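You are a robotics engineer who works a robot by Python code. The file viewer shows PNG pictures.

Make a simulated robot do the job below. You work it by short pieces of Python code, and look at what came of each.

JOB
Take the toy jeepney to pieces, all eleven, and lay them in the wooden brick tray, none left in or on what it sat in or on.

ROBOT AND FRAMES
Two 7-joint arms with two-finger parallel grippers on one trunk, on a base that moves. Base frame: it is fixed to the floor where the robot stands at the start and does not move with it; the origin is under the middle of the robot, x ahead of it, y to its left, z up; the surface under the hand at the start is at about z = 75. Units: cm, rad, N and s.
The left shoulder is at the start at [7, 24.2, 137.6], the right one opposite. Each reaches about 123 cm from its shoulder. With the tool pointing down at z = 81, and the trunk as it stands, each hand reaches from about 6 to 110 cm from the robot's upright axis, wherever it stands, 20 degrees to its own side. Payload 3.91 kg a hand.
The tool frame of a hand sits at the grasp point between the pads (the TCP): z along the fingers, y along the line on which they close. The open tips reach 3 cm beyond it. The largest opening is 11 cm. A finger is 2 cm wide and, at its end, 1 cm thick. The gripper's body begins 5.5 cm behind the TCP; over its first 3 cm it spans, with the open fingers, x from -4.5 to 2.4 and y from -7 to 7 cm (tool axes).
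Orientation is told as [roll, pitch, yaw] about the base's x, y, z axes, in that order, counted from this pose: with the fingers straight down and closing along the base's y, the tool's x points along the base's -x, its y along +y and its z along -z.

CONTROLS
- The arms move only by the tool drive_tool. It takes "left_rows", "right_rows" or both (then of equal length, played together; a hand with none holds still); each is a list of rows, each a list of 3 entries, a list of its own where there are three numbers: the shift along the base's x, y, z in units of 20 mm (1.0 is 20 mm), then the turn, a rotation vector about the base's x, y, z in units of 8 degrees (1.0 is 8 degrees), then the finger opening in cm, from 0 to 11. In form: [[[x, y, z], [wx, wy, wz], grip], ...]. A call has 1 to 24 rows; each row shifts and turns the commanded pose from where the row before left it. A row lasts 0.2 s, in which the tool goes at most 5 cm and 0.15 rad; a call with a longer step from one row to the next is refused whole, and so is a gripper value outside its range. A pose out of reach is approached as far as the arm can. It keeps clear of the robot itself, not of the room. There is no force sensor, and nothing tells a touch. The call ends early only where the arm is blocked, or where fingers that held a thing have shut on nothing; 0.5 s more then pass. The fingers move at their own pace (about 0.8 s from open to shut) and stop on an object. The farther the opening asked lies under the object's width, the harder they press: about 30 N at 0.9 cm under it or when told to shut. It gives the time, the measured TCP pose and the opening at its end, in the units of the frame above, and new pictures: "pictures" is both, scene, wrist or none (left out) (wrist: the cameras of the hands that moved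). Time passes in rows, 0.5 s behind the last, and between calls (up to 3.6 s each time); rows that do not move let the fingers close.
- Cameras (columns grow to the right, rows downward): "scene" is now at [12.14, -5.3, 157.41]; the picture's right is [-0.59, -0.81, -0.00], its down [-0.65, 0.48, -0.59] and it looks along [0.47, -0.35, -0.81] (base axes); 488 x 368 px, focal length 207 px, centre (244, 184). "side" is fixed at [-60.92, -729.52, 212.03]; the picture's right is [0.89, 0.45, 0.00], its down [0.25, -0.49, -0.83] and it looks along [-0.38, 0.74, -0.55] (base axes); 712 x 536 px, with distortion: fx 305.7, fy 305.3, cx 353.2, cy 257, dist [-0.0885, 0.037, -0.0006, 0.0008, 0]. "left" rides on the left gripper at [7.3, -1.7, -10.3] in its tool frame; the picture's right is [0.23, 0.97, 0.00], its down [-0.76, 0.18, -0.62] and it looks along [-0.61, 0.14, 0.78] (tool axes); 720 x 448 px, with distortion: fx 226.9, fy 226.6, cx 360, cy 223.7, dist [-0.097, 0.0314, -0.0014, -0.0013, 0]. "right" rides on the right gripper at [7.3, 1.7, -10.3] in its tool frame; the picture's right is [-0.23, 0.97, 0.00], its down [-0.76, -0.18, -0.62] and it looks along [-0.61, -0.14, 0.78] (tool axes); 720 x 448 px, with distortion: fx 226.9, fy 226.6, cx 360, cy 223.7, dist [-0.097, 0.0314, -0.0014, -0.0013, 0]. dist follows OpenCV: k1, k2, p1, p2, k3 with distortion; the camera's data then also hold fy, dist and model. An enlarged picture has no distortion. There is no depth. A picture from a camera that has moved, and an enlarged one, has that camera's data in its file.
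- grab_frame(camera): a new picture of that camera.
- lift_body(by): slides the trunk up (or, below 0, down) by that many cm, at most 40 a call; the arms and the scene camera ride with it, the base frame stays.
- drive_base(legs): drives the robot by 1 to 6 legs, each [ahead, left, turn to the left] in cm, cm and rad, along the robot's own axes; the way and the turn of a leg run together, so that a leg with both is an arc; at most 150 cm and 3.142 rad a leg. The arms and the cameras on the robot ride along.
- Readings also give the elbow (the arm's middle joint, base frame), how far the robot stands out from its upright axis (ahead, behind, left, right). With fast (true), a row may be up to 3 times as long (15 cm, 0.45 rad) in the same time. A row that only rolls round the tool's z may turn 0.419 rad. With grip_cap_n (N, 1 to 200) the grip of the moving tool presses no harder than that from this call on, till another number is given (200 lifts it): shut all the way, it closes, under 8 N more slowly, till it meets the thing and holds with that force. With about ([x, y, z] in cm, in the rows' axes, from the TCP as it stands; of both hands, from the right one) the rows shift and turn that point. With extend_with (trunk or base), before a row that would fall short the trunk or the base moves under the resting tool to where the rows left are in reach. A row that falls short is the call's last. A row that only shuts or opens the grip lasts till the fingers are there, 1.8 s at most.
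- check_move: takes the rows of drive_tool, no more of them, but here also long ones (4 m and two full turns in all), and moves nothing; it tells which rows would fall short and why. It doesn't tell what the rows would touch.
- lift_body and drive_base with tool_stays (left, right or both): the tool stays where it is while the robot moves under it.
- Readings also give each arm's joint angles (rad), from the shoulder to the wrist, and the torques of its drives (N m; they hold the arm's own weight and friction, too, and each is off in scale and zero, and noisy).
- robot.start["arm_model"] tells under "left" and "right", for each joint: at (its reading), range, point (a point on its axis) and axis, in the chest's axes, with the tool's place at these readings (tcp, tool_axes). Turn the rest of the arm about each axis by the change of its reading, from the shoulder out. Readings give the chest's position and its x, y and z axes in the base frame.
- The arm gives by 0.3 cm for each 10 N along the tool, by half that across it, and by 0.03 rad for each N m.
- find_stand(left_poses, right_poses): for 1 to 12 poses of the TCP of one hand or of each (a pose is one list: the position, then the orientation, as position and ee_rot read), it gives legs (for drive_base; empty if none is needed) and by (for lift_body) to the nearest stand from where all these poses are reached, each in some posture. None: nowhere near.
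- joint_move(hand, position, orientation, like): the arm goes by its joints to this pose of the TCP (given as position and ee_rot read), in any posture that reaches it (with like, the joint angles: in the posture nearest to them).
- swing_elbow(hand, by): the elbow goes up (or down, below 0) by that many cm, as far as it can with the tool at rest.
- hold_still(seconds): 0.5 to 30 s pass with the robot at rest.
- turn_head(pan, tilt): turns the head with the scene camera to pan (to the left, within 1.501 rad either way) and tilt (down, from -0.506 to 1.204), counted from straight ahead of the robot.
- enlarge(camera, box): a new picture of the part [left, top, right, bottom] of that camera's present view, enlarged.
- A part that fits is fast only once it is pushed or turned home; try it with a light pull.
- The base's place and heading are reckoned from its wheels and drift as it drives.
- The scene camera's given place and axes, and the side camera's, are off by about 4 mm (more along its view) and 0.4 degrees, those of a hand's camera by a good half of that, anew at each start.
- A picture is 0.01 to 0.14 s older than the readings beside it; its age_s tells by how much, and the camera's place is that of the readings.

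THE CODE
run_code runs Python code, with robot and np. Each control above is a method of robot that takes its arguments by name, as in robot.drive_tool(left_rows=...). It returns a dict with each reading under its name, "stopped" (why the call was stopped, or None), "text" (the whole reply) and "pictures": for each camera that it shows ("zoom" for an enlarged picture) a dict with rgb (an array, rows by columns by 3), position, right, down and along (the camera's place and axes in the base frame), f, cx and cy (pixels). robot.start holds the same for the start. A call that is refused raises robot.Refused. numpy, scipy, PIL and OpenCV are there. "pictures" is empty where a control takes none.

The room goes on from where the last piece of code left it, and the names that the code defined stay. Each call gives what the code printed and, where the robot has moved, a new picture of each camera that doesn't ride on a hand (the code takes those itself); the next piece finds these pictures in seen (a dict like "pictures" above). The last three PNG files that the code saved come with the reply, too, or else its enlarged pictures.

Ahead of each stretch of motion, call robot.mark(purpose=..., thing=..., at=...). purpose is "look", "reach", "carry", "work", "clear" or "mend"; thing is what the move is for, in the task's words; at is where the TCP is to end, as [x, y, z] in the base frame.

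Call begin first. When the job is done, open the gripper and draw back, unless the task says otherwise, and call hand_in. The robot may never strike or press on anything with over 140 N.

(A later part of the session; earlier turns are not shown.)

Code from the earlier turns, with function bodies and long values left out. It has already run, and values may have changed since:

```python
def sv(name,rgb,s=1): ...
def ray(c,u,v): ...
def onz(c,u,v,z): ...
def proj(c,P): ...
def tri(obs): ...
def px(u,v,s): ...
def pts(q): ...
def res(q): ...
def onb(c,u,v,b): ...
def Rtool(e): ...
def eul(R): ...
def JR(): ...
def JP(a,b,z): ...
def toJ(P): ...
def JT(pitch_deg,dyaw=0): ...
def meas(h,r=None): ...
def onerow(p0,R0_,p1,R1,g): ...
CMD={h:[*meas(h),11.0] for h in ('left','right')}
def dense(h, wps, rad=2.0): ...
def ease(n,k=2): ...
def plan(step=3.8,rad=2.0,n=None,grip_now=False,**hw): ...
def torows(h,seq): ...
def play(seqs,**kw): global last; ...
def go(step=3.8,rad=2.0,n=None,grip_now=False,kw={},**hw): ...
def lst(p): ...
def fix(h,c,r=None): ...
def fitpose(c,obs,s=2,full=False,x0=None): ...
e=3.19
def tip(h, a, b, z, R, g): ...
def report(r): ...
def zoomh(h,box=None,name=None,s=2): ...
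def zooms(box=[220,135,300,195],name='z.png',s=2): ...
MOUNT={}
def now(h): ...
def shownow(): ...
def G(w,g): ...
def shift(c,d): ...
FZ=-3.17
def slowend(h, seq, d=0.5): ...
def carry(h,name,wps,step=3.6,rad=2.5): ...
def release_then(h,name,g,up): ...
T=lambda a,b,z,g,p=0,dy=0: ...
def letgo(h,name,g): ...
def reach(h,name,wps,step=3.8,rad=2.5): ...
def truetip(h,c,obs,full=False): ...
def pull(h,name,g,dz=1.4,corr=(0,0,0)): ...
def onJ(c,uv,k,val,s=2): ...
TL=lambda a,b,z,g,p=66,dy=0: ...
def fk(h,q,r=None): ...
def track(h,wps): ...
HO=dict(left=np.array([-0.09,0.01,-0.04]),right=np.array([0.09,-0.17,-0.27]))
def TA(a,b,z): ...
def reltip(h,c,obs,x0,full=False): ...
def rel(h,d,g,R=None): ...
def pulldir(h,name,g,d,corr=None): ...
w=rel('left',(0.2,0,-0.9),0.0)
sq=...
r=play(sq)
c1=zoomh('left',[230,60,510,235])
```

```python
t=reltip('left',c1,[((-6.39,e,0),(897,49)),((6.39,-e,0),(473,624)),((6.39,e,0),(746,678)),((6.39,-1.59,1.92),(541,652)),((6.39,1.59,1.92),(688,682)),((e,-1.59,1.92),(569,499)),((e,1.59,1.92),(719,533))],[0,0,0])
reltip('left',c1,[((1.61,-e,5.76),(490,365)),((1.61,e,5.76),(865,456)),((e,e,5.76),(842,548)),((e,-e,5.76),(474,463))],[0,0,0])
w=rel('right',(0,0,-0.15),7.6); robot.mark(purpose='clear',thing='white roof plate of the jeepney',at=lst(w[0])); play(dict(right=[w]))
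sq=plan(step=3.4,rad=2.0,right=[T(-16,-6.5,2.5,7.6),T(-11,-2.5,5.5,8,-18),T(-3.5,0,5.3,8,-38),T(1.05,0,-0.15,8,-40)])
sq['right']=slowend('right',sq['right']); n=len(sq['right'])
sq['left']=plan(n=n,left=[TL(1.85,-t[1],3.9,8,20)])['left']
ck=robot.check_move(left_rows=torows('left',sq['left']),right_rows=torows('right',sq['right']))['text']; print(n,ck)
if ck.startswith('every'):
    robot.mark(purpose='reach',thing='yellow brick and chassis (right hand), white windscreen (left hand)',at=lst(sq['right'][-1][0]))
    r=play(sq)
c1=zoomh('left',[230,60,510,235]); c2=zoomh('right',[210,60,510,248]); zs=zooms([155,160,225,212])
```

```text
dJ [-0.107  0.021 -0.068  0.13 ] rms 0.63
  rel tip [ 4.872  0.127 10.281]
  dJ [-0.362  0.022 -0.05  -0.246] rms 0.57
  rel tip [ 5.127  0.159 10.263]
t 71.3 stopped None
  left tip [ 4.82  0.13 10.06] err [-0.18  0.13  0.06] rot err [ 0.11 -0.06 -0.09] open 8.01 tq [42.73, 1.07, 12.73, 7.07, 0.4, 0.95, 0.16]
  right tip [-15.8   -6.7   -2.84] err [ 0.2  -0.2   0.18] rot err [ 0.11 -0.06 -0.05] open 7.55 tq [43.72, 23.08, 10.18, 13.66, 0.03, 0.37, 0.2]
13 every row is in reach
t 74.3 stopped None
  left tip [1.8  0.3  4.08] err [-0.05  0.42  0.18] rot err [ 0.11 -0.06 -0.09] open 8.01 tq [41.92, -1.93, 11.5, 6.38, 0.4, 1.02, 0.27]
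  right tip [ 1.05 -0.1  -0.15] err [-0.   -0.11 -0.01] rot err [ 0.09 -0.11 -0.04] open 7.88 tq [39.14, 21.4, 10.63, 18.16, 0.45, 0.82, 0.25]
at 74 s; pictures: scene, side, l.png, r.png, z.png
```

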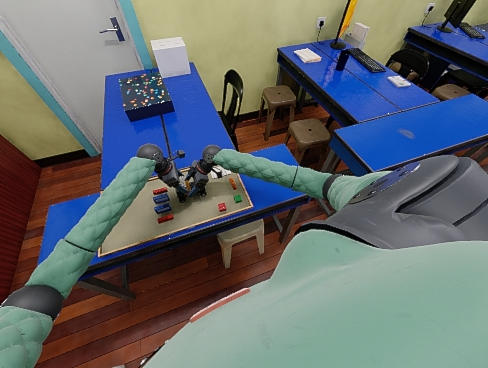

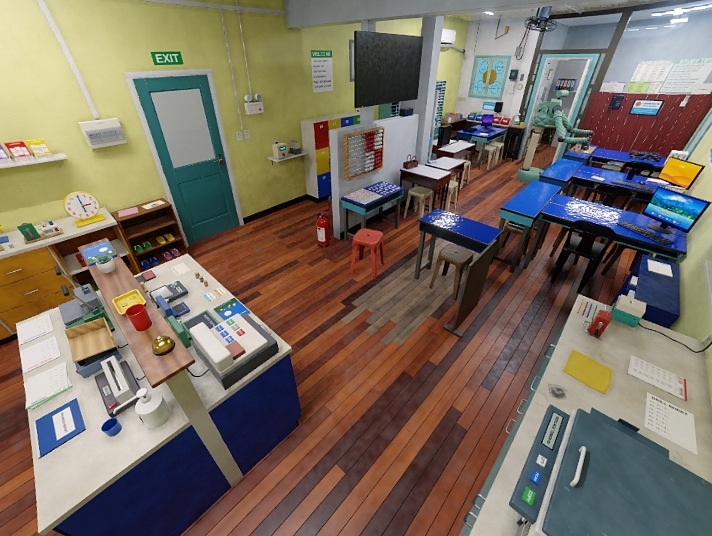

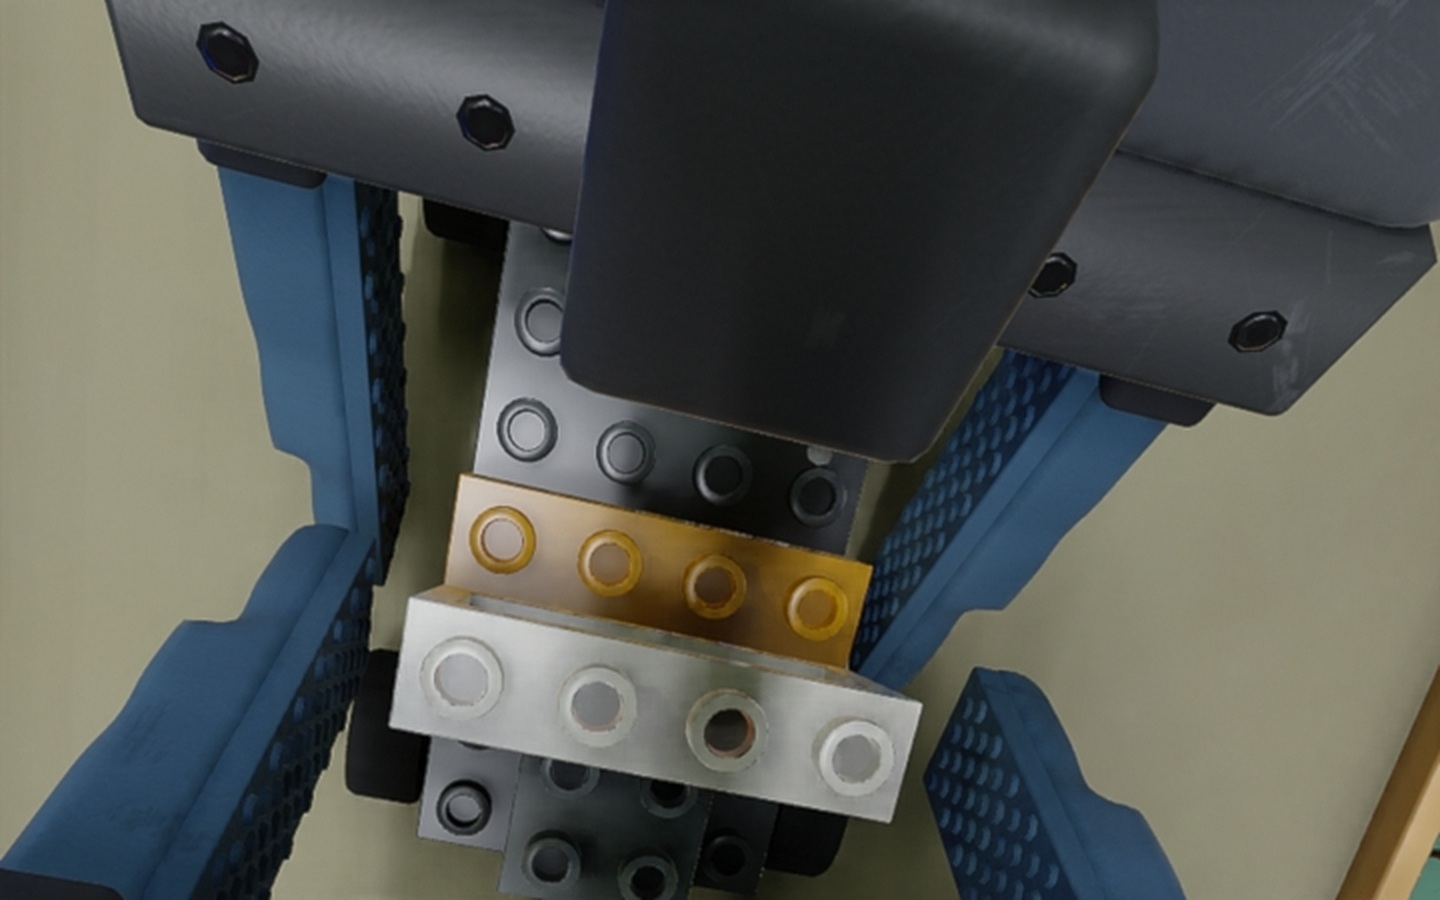

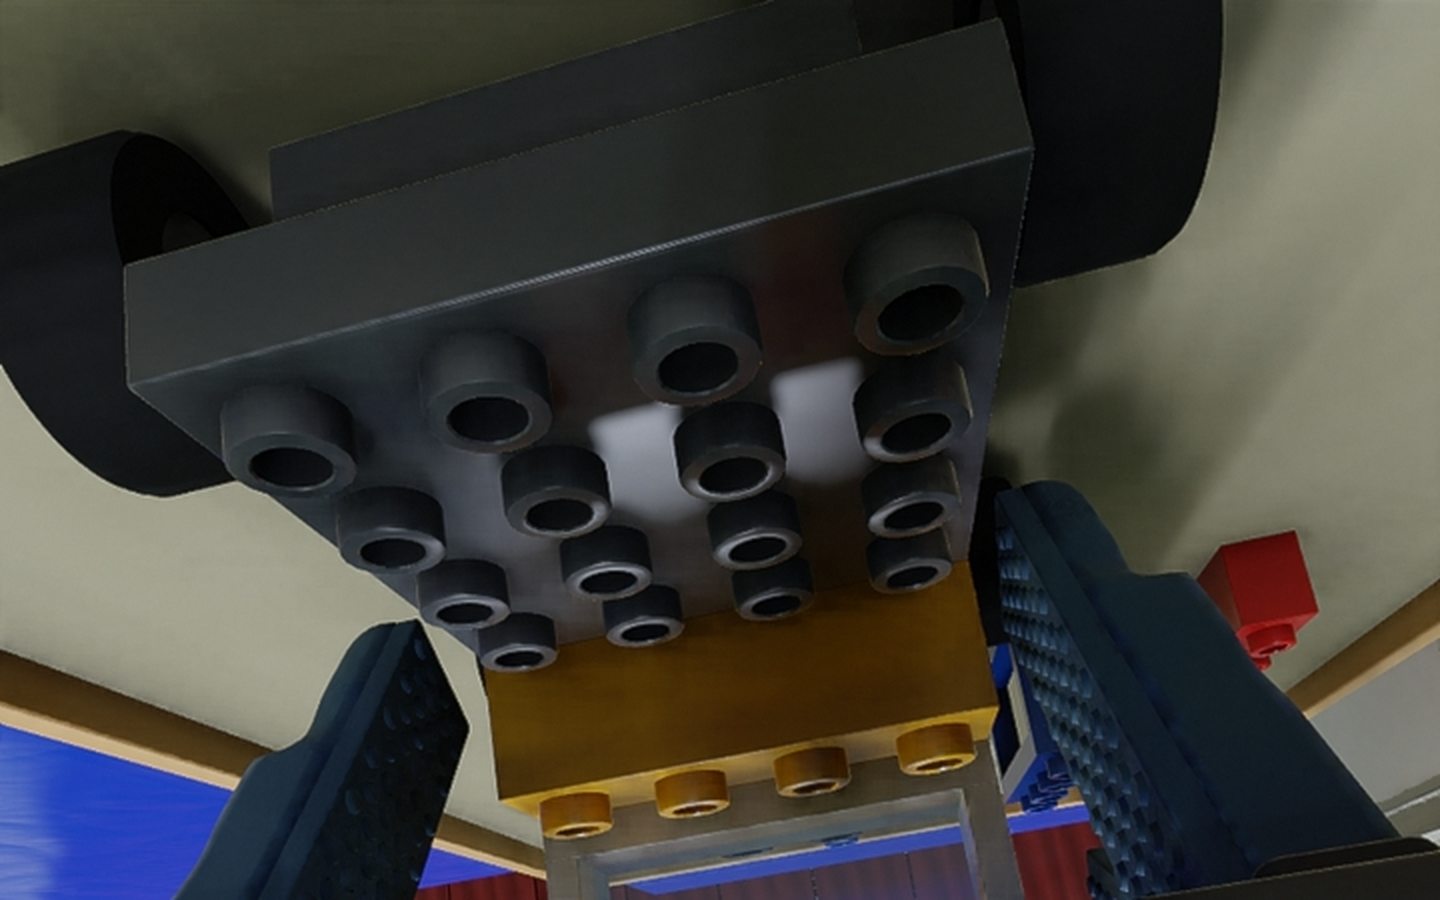

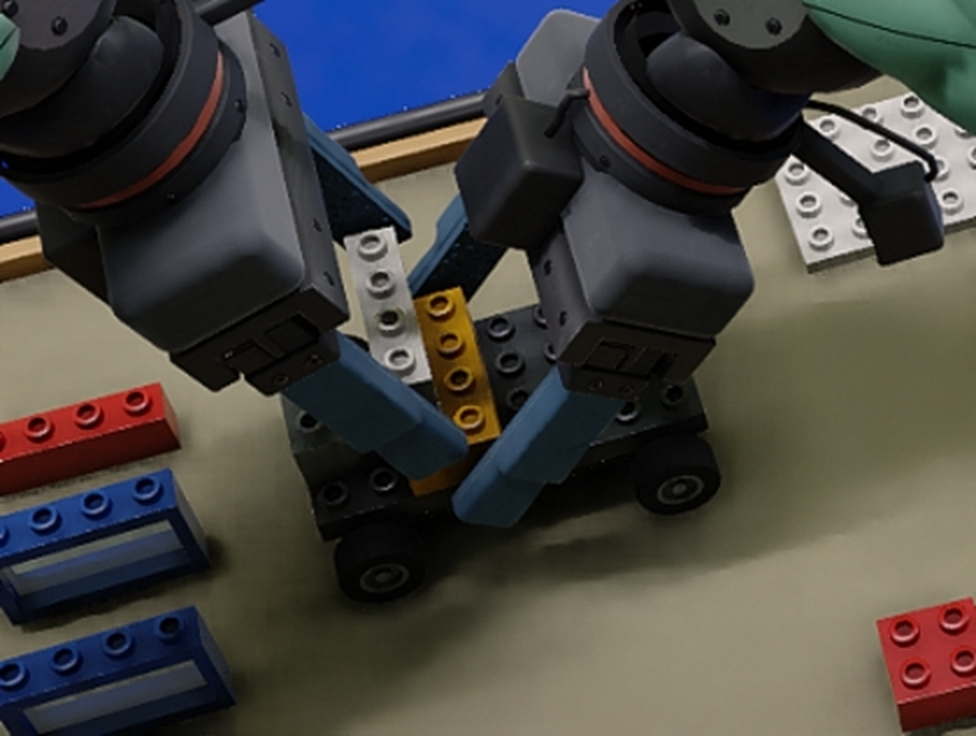

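```python
tl=reltip('left',c1,[((1.61,-e,5.76),(409,597)),((1.61,e,5.76),(923,703)),((e,e,5.76),(891,823)),((e,-e,5.76),(389,726))],[0,0,0])
tr=reltip('right',c2,[((-6.39,-e,0),(128,388)),((-6.39,e,0),(1034,148)),((-6.39,-e,-.96),(124,266)),((-6.39,e,-.96),(1000,18)),((0,e,0),(969,560)),((-.14,-e,1.92),(498,799)),((-.14,e,1.92),(998,706))],[0,0,0])
wr=rel('right',(0,-tr[1],0),5.2); wl=rel('left',(0,-tl[1],0),5.2)
def pullrot(h,w,d,p0,p1):
    t0=w[0]+3*w[1][:,2]; out=[]
    for u in (0.12,0.3,0.5,0.75,1):
        R=JT(p0+(p1-p0)*u); out.append((t0+JR()@np.array(d,float)*u-3*R[:,2],R,w[2]))
    return out
Ls=[G(wl,8),G(wl,7.2),G(wl,7.2),wl,wl,wl]+pullrot('left',wl,(0.15,0,1.5),20,24)
robot.mark(purpose='work',thing='hold the yellow brick and chassis, pull off the white windscreen',at=lst(Ls[-1][0]))
if abs(tr[1])<0.4 and abs(tl[1])<0.4:
    r=play(dict(left=Ls,right=[G(wr,7.2)]+[wr]*(len(Ls)-1)))
c1=zoomh('left',[230,80,510,255]); c2=zoomh('right',[210,90,510,278]); zs=zooms([155,160,225,212])
```

```text
dJ [-0.319 -0.023 -0.057  0.022] rms 0.52
  rel tip [2.08  0.161 4.094]
  dJ [ 0.226 -0.008 -0.213  0.102] rms 1.68
  rel tip [ 1.049 -0.224 -0.29 ]
t 77.3 stopped None
  left tip [ 1.97 -0.06  5.37] err [-0.04  0.23 -0.03] rot err [-0.1  -0.16 -0.06] open 6.28 tq [39.83, -1.35, 12.8, 7.35, 0.56, 0.9, 0.18]
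  right tip [ 1.17  0.17 -0.1 ] err [ 0.11 -0.06  0.04] rot err [ 0.17 -0.34  0.1 ] open 6.29 tq [36.34, 22.51, 8.68, 17.04, 0.31, 0.5, 0.22]
at 77 s; pictures: scene, side, l.png, r.png, z.png
```

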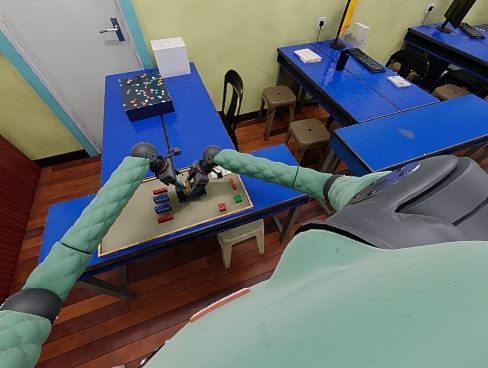

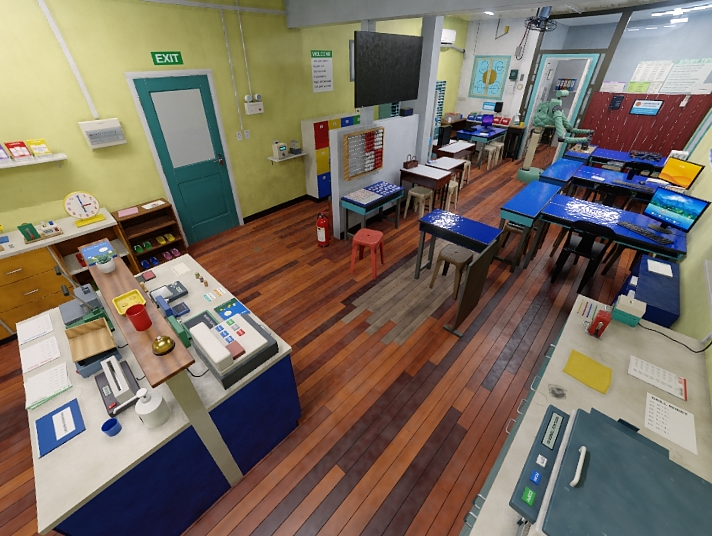

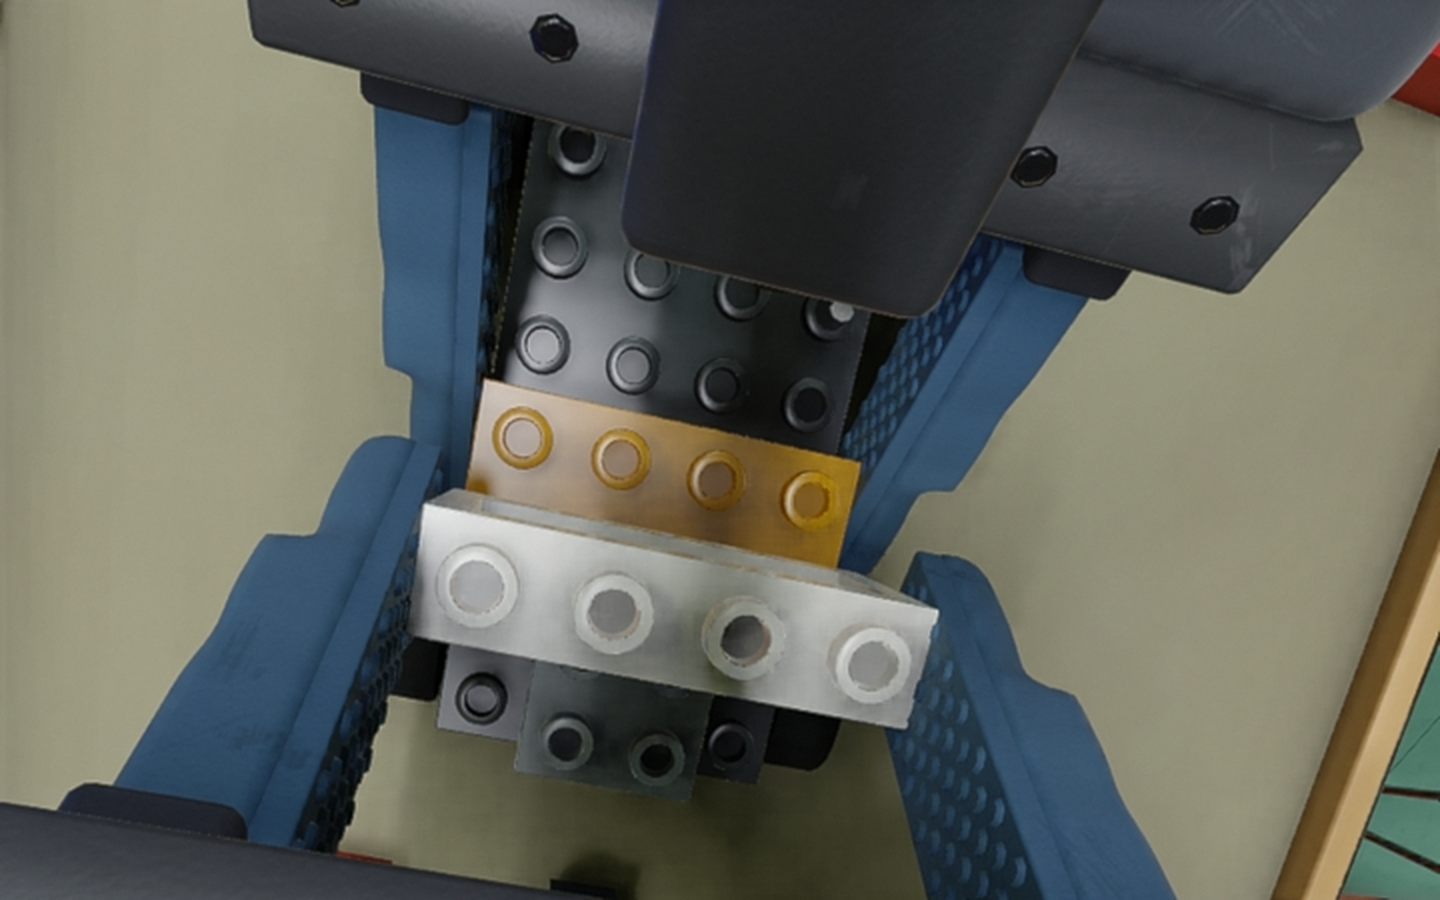

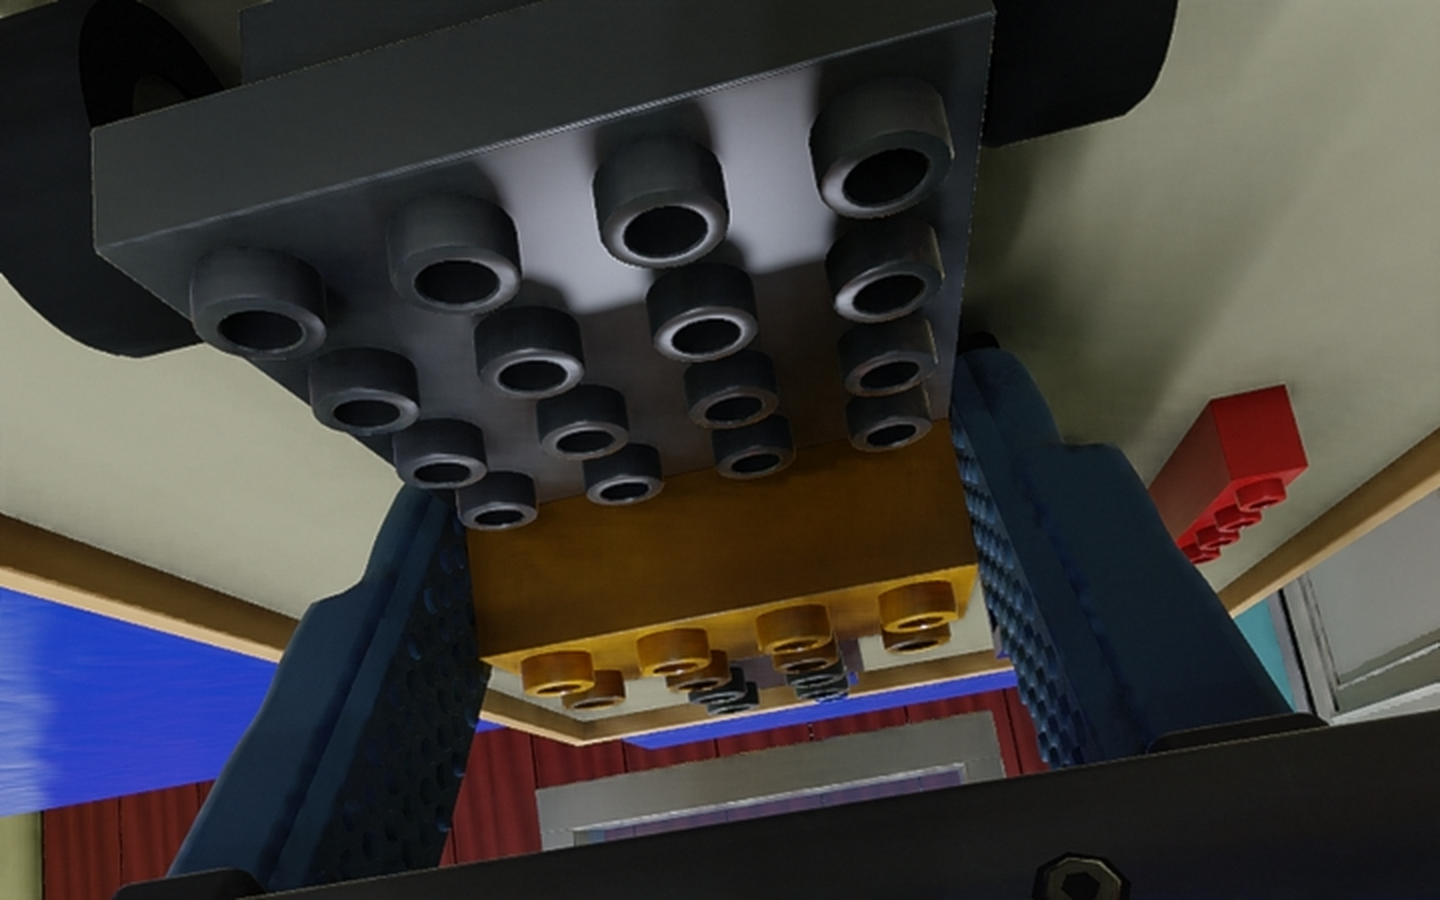

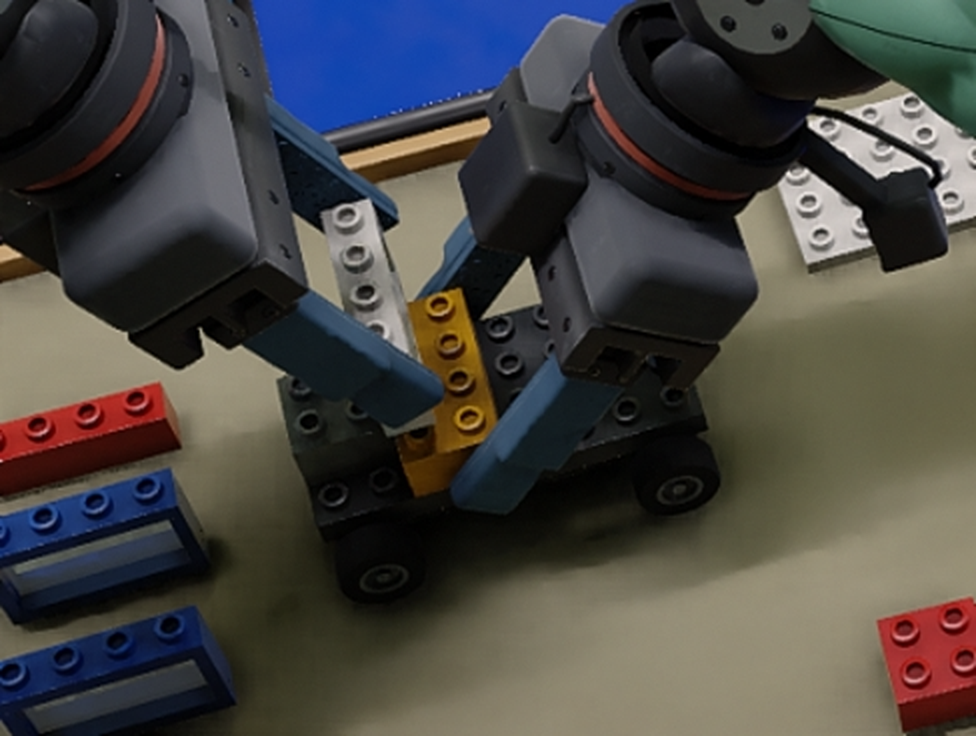

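```python
r=carry('left','white windscreen of the jeepney',[TL(3.5,1.5,6.6,5.2,24),TL(5,11.1,5.6,5.2,24),TL(5,11.1,-1.13,5.2,24)],step=3.2,rad=2.2)
print(r['left_elbow'])
if not r['stopped']:
    letgo('left','white windscreen of the jeepney',7.6)
    r=reach('left','grey hood brick of the jeepney',[TL(5.6,11.1,4.6,7.6,23),TL(5.4,-0.25,5.0,4.8,20),TL(4.7,-0.25,0.95,4.6,20)],step=3.2,rad=2.0)
c1=zoomh('left',[230,80,510,255]); zs=zooms([150,165,230,225])
```

```text
t 79.6 stopped None
  left tip [ 4.89 11.28 -1.22] err [-0.12  0.17 -0.08] rot err [-0.   -0.22 -0.11] open 6.28 tq [33.55, 3.81, 10.95, 6.65, 0.74, 1.0, 0.17]
  right tip [ 1.17  0.18 -0.1 ] err [ 0.11 -0.05  0.04] rot err [ 0.17 -0.34  0.04] open 6.29 tq [36.63, 21.63, 9.18, 16.54, -0.11, 0.76, 0.43]
[29.98, 10.12, 95.82]
t 80.2 stopped None
  left tip [ 4.96 11.2  -1.3 ] err [-0.05  0.09 -0.17] rot err [ 0.1  -0.17 -0.1 ] open 7.56 tq [32.77, 4.92, 11.48, 11.14, 0.58, 0.93, 0.3]
  right tip [ 1.16  0.18 -0.1 ] err [ 0.1  -0.05  0.04] rot err [ 0.17 -0.34  0.04] open 6.29 tq [35.94, 22.89, 9.87, 16.51, 0.4, 0.73, 0.23]
t 82.7 stopped None
  left tip [ 4.56 -0.09  0.92] err [-0.15  0.17 -0.03] rot err [-0.11 -0.06 -0.13] open 4.8 tq [41.1, 0.2, 12.56, 6.96, 0.31, 0.63, 0.22]
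  right tip [ 1.14  0.17 -0.1 ] err [ 0.08 -0.06  0.04] rot err [ 0.09 -0.34 -0.09] open 6.29 tq [37.13, 22.22, 9.71, 17.45, 0.36, 0.71, 0.23]
at 83 s; pictures: scene, side, l.png, z.png
```

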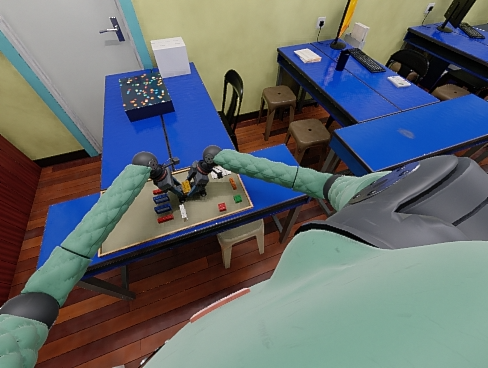

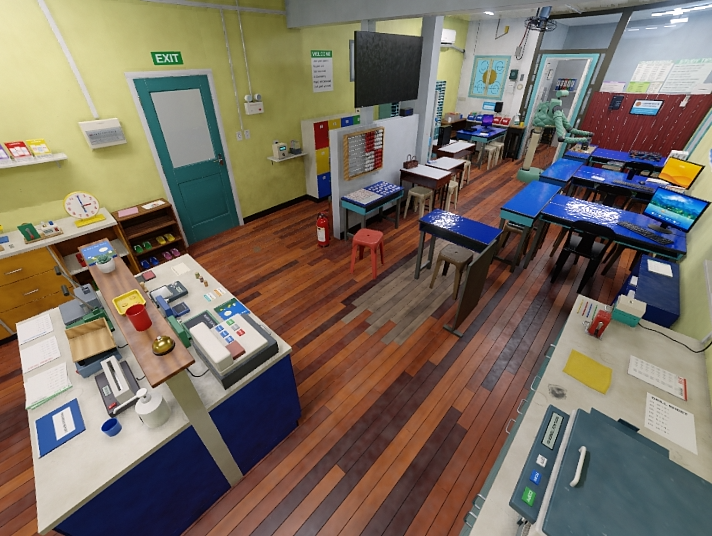

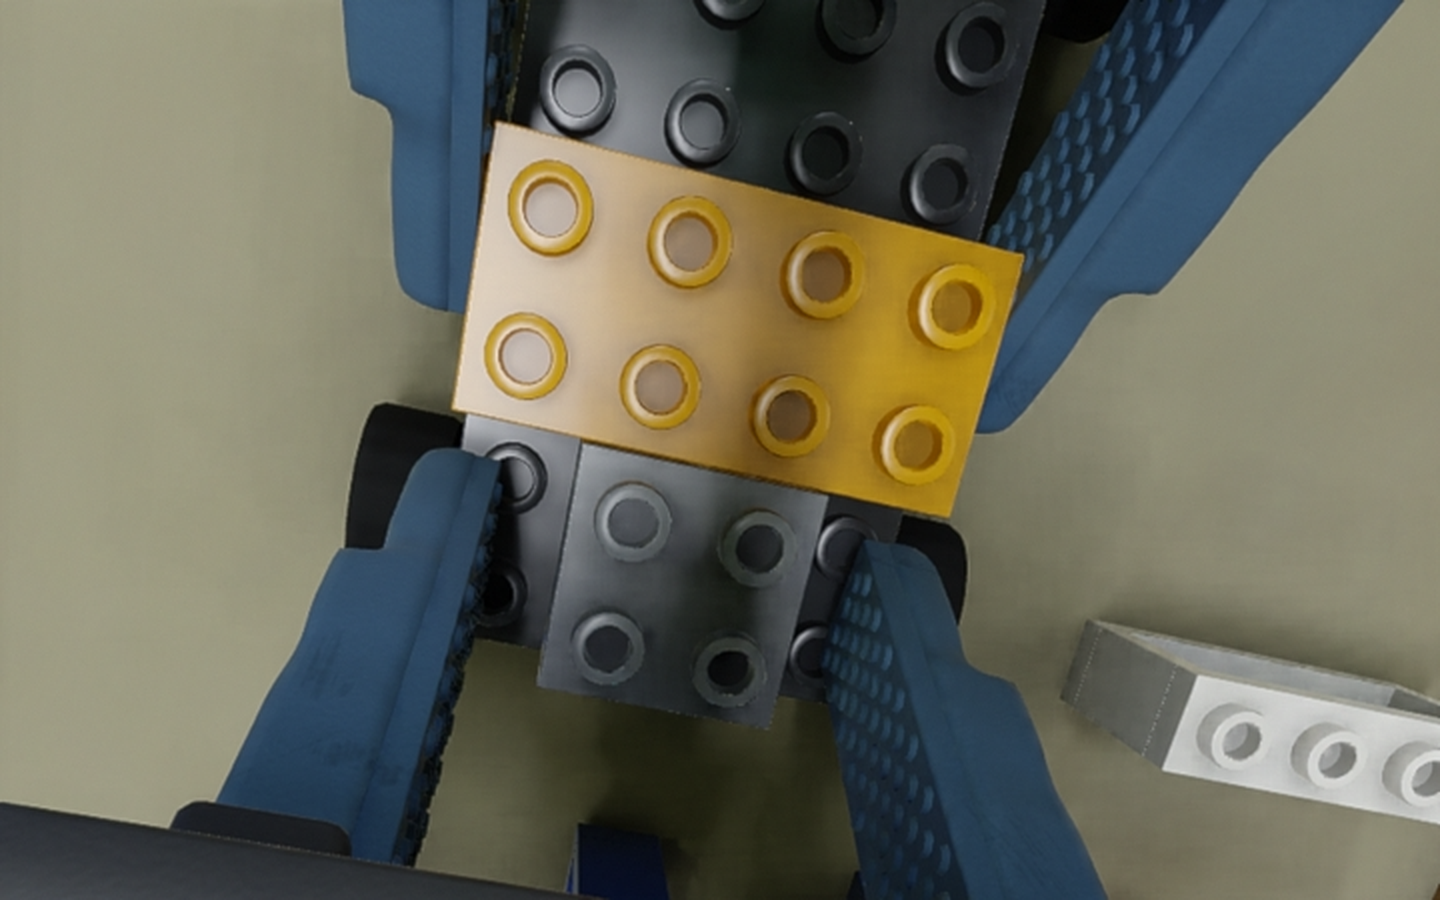

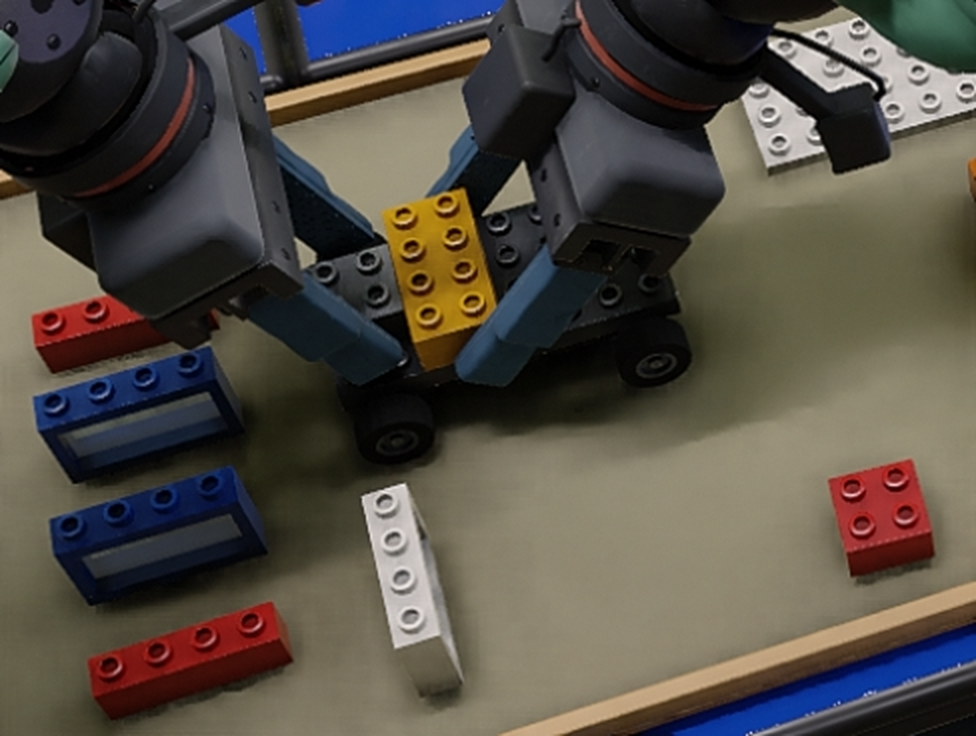

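```python
t=reltip('left',c1,[((6.39,-1.59,1.92),(537,685)),((6.39,1.59,1.92),(770,730)),((3.21,-1.59,1.92),(582,443)),((3.21,1.59,1.92),(829,497))],[0,0,0])
if abs(t[1])<0.3 and 0.75<t[2]<1.3:
    r=pulldir('left','grey hood brick of the jeepney',2.0,(0.05,0,1.5),corr=(0,-t[1],0) if abs(t[1])>0.1 else None)
c1=zoomh('left',[200,60,540,272]); zs=zooms([150,165,230,225])
```

```text
dJ [-0.081  0.046 -0.193 -0.088] rms 0.41
  rel tip [ 4.593 -0.139  1.158]
t 84.7 stopped None
  left tip [4.71 0.19 2.49] err [-0.04  0.3   0.04] rot err [-0.05 -0.   -0.09] open 3.09 tq [40.47, 0.58, 13.85, 9.43, 0.49, 0.79, 0.15]
  right tip [ 1.17  0.17 -0.09] err [ 0.11 -0.05  0.05] rot err [ 0.09 -0.34 -0.09] open 6.29 tq [38.99, 21.33, 11.34, 16.78, 0.13, 1.08, 0.25]
at 85 s; pictures: scene, side, l.png, z.png
```

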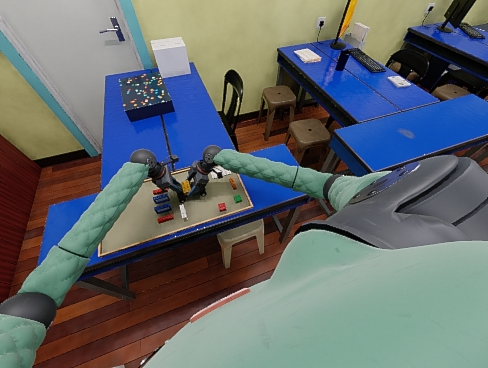

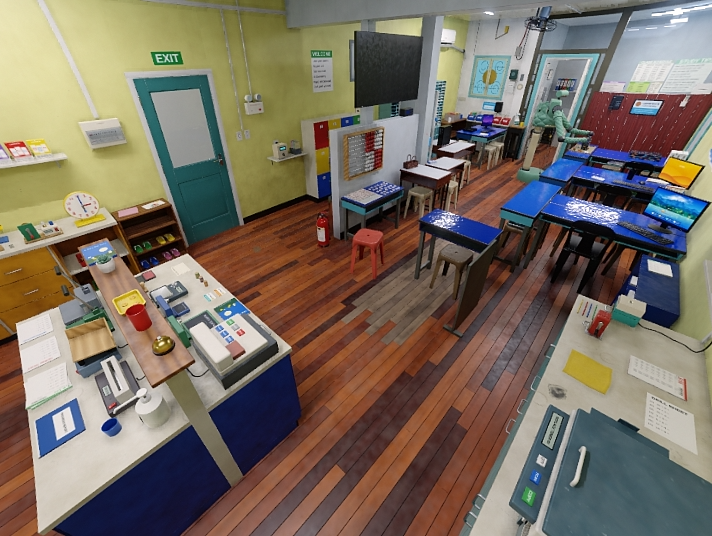

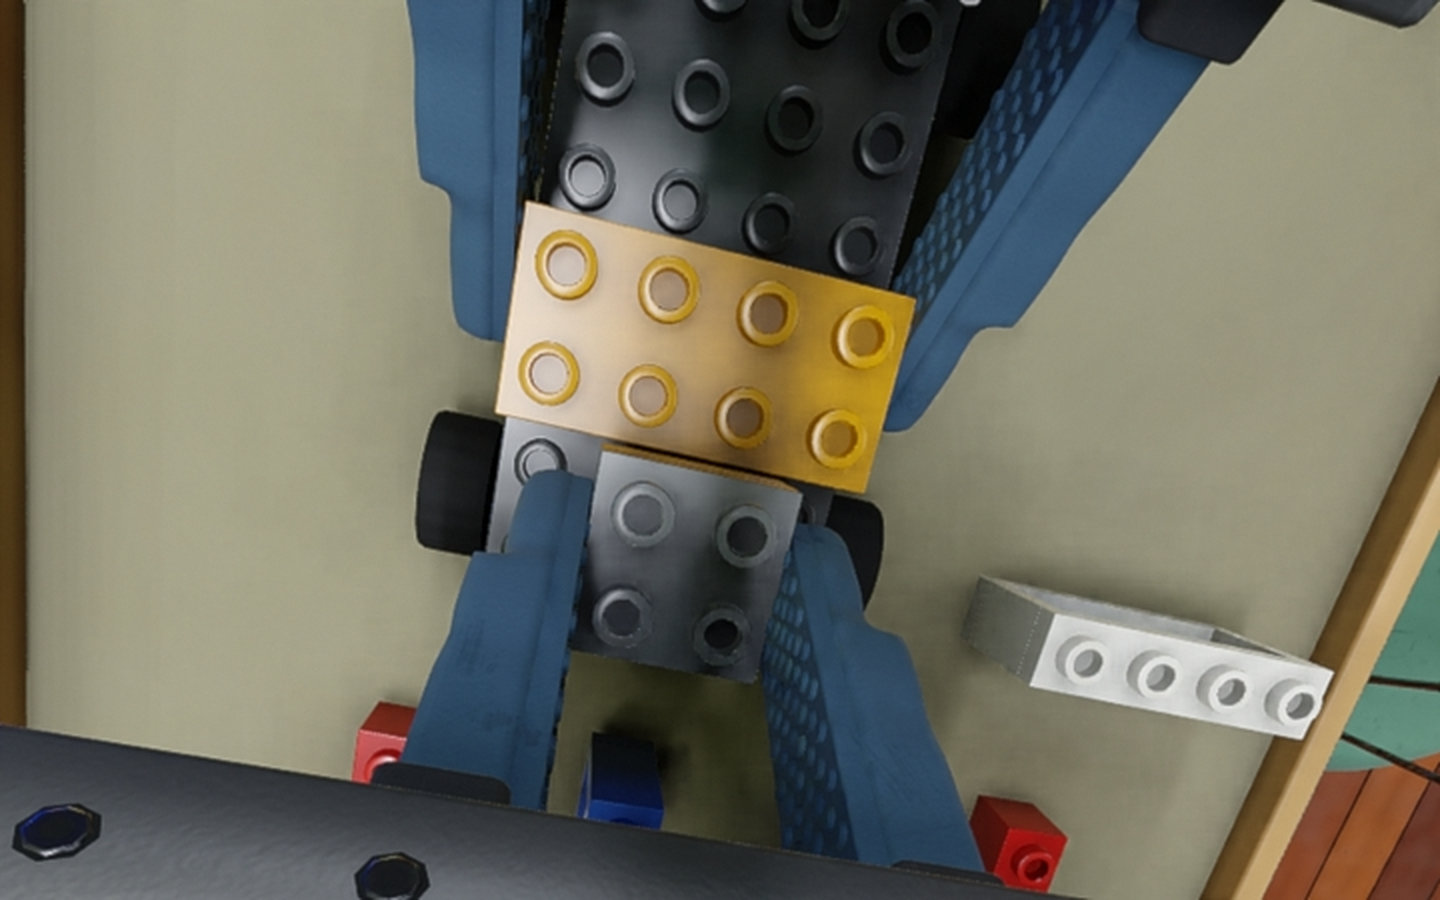

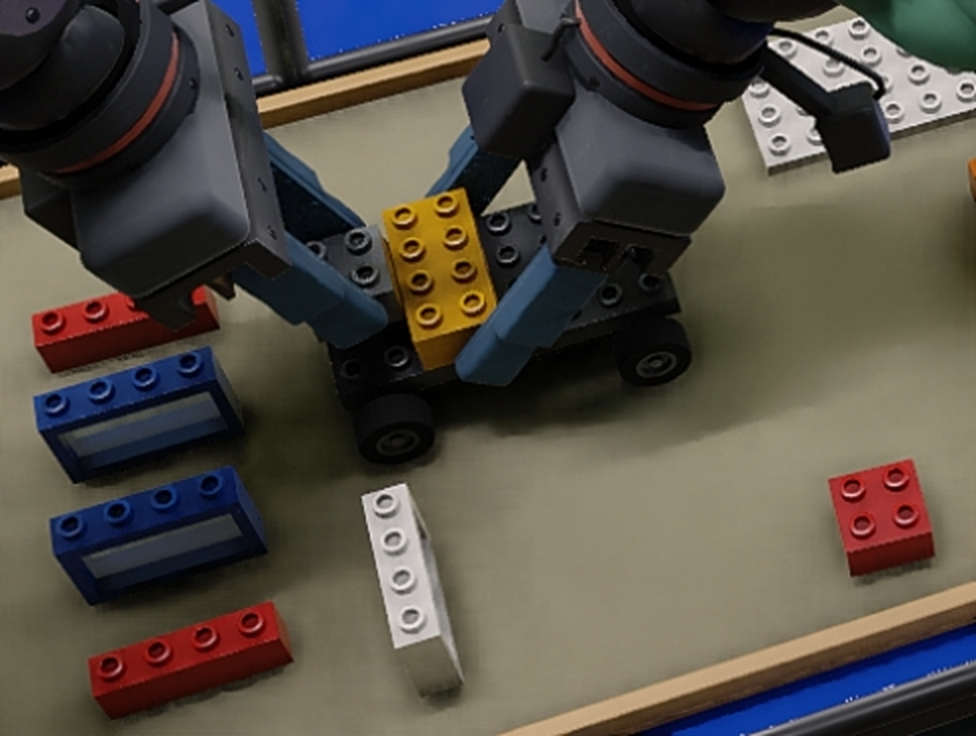

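```python
rim=onJ(c1,(26,500),2,FZ-0.1); print('far rim',rim)
bb=(rim[1]-4.8)/2-0.15
r=carry('left','grey hood brick of the jeepney',[TL(5.4,-1.5,3.2,2,20),TL(5.4,bb,2.8,2,20),TL(5.2,bb,FZ+0.95,2,20)],step=2.8,rad=1.6)
if not r['stopped']:
    letgo('left','grey hood brick of the jeepney',4.3)
    Ls=slowend('left',plan(step=3.0,rad=1.8,left=[TL(5.2,bb,4.4,4.3,20),TL(2.6,-0.15,5.0,8,20),TL(1.4,-0.15,0.95,8,20)])['left']); n=len(Ls)
    w0=G(tuple(CMD['right']),7.3); w1=rel('right',(-2.55,0,-0.35),7.3)
    Rs=[w0,w0]+[(w0[0]+(w1[0]-w0[0])*u,w0[1],7.3) for u in (0.25,0.75,1)]; Rs+=[w1]*(n-len(Rs))
    print(n)
    robot.mark(purpose='reach',thing='yellow brick (left hand), bare chassis (right hand)',at=lst(Ls[-1][0]))
    r=play(dict(left=Ls,right=Rs))
c1=zoomh('left',[230,80,510,255]); c2=zoomh('right',[210,90,510,278]); zs=zooms([150,160,230,220])
```

```text
far rim [  7.168 -13.133  -3.27 ]
t 87.1 stopped None
  left tip [ 5.16 -8.96 -2.25] err [-0.04  0.15 -0.03] rot err [-0.05 -0.   -0.09] open 3.09 tq [44.71, -1.46, 9.78, 9.23, 0.41, 0.88, 0.2]
  right tip [ 1.15  0.12 -0.09] err [ 0.09 -0.11  0.05] rot err [ 0.09 -0.34 -0.09] open 6.29 tq [38.1, 21.33, 10.18, 18.22, 0.16, 1.07, 0.25]
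t 87.9 stopped None
  left tip [ 5.16 -8.9  -2.23] err [-0.04  0.21 -0.01] rot err [ 0.05 -0.   -0.13] open 4.25 tq [44.48, -2.99, 10.52, 5.49, 0.4, 0.75, 0.32]
  right tip [ 1.15  0.12 -0.1 ] err [ 0.09 -0.11  0.04] rot err [ 0.09 -0.34 -0.09] open 6.29 tq [38.36, 21.49, 10.74, 17.99, 0.2, 0.94, 0.27]
10
t 90.3 stopped None
  left tip [1.39 0.12 0.77] err [-0.01  0.27 -0.18] rot err [0.05 0.05 0.04] open 7.98 tq [39.02, -0.4, 11.61, 8.32, 0.29, 0.67, 0.29]
  right tip [-1.54  0.24 -0.44] err [-0.05  0.01  0.05] rot err [ 0.22 -0.28  0.08] open 7.33 tq [38.31, 24.08, 10.42, 17.83, 0.54, 0.91, 0.16]
at 90 s; pictures: scene, side, l.png, r.png, z.png
```

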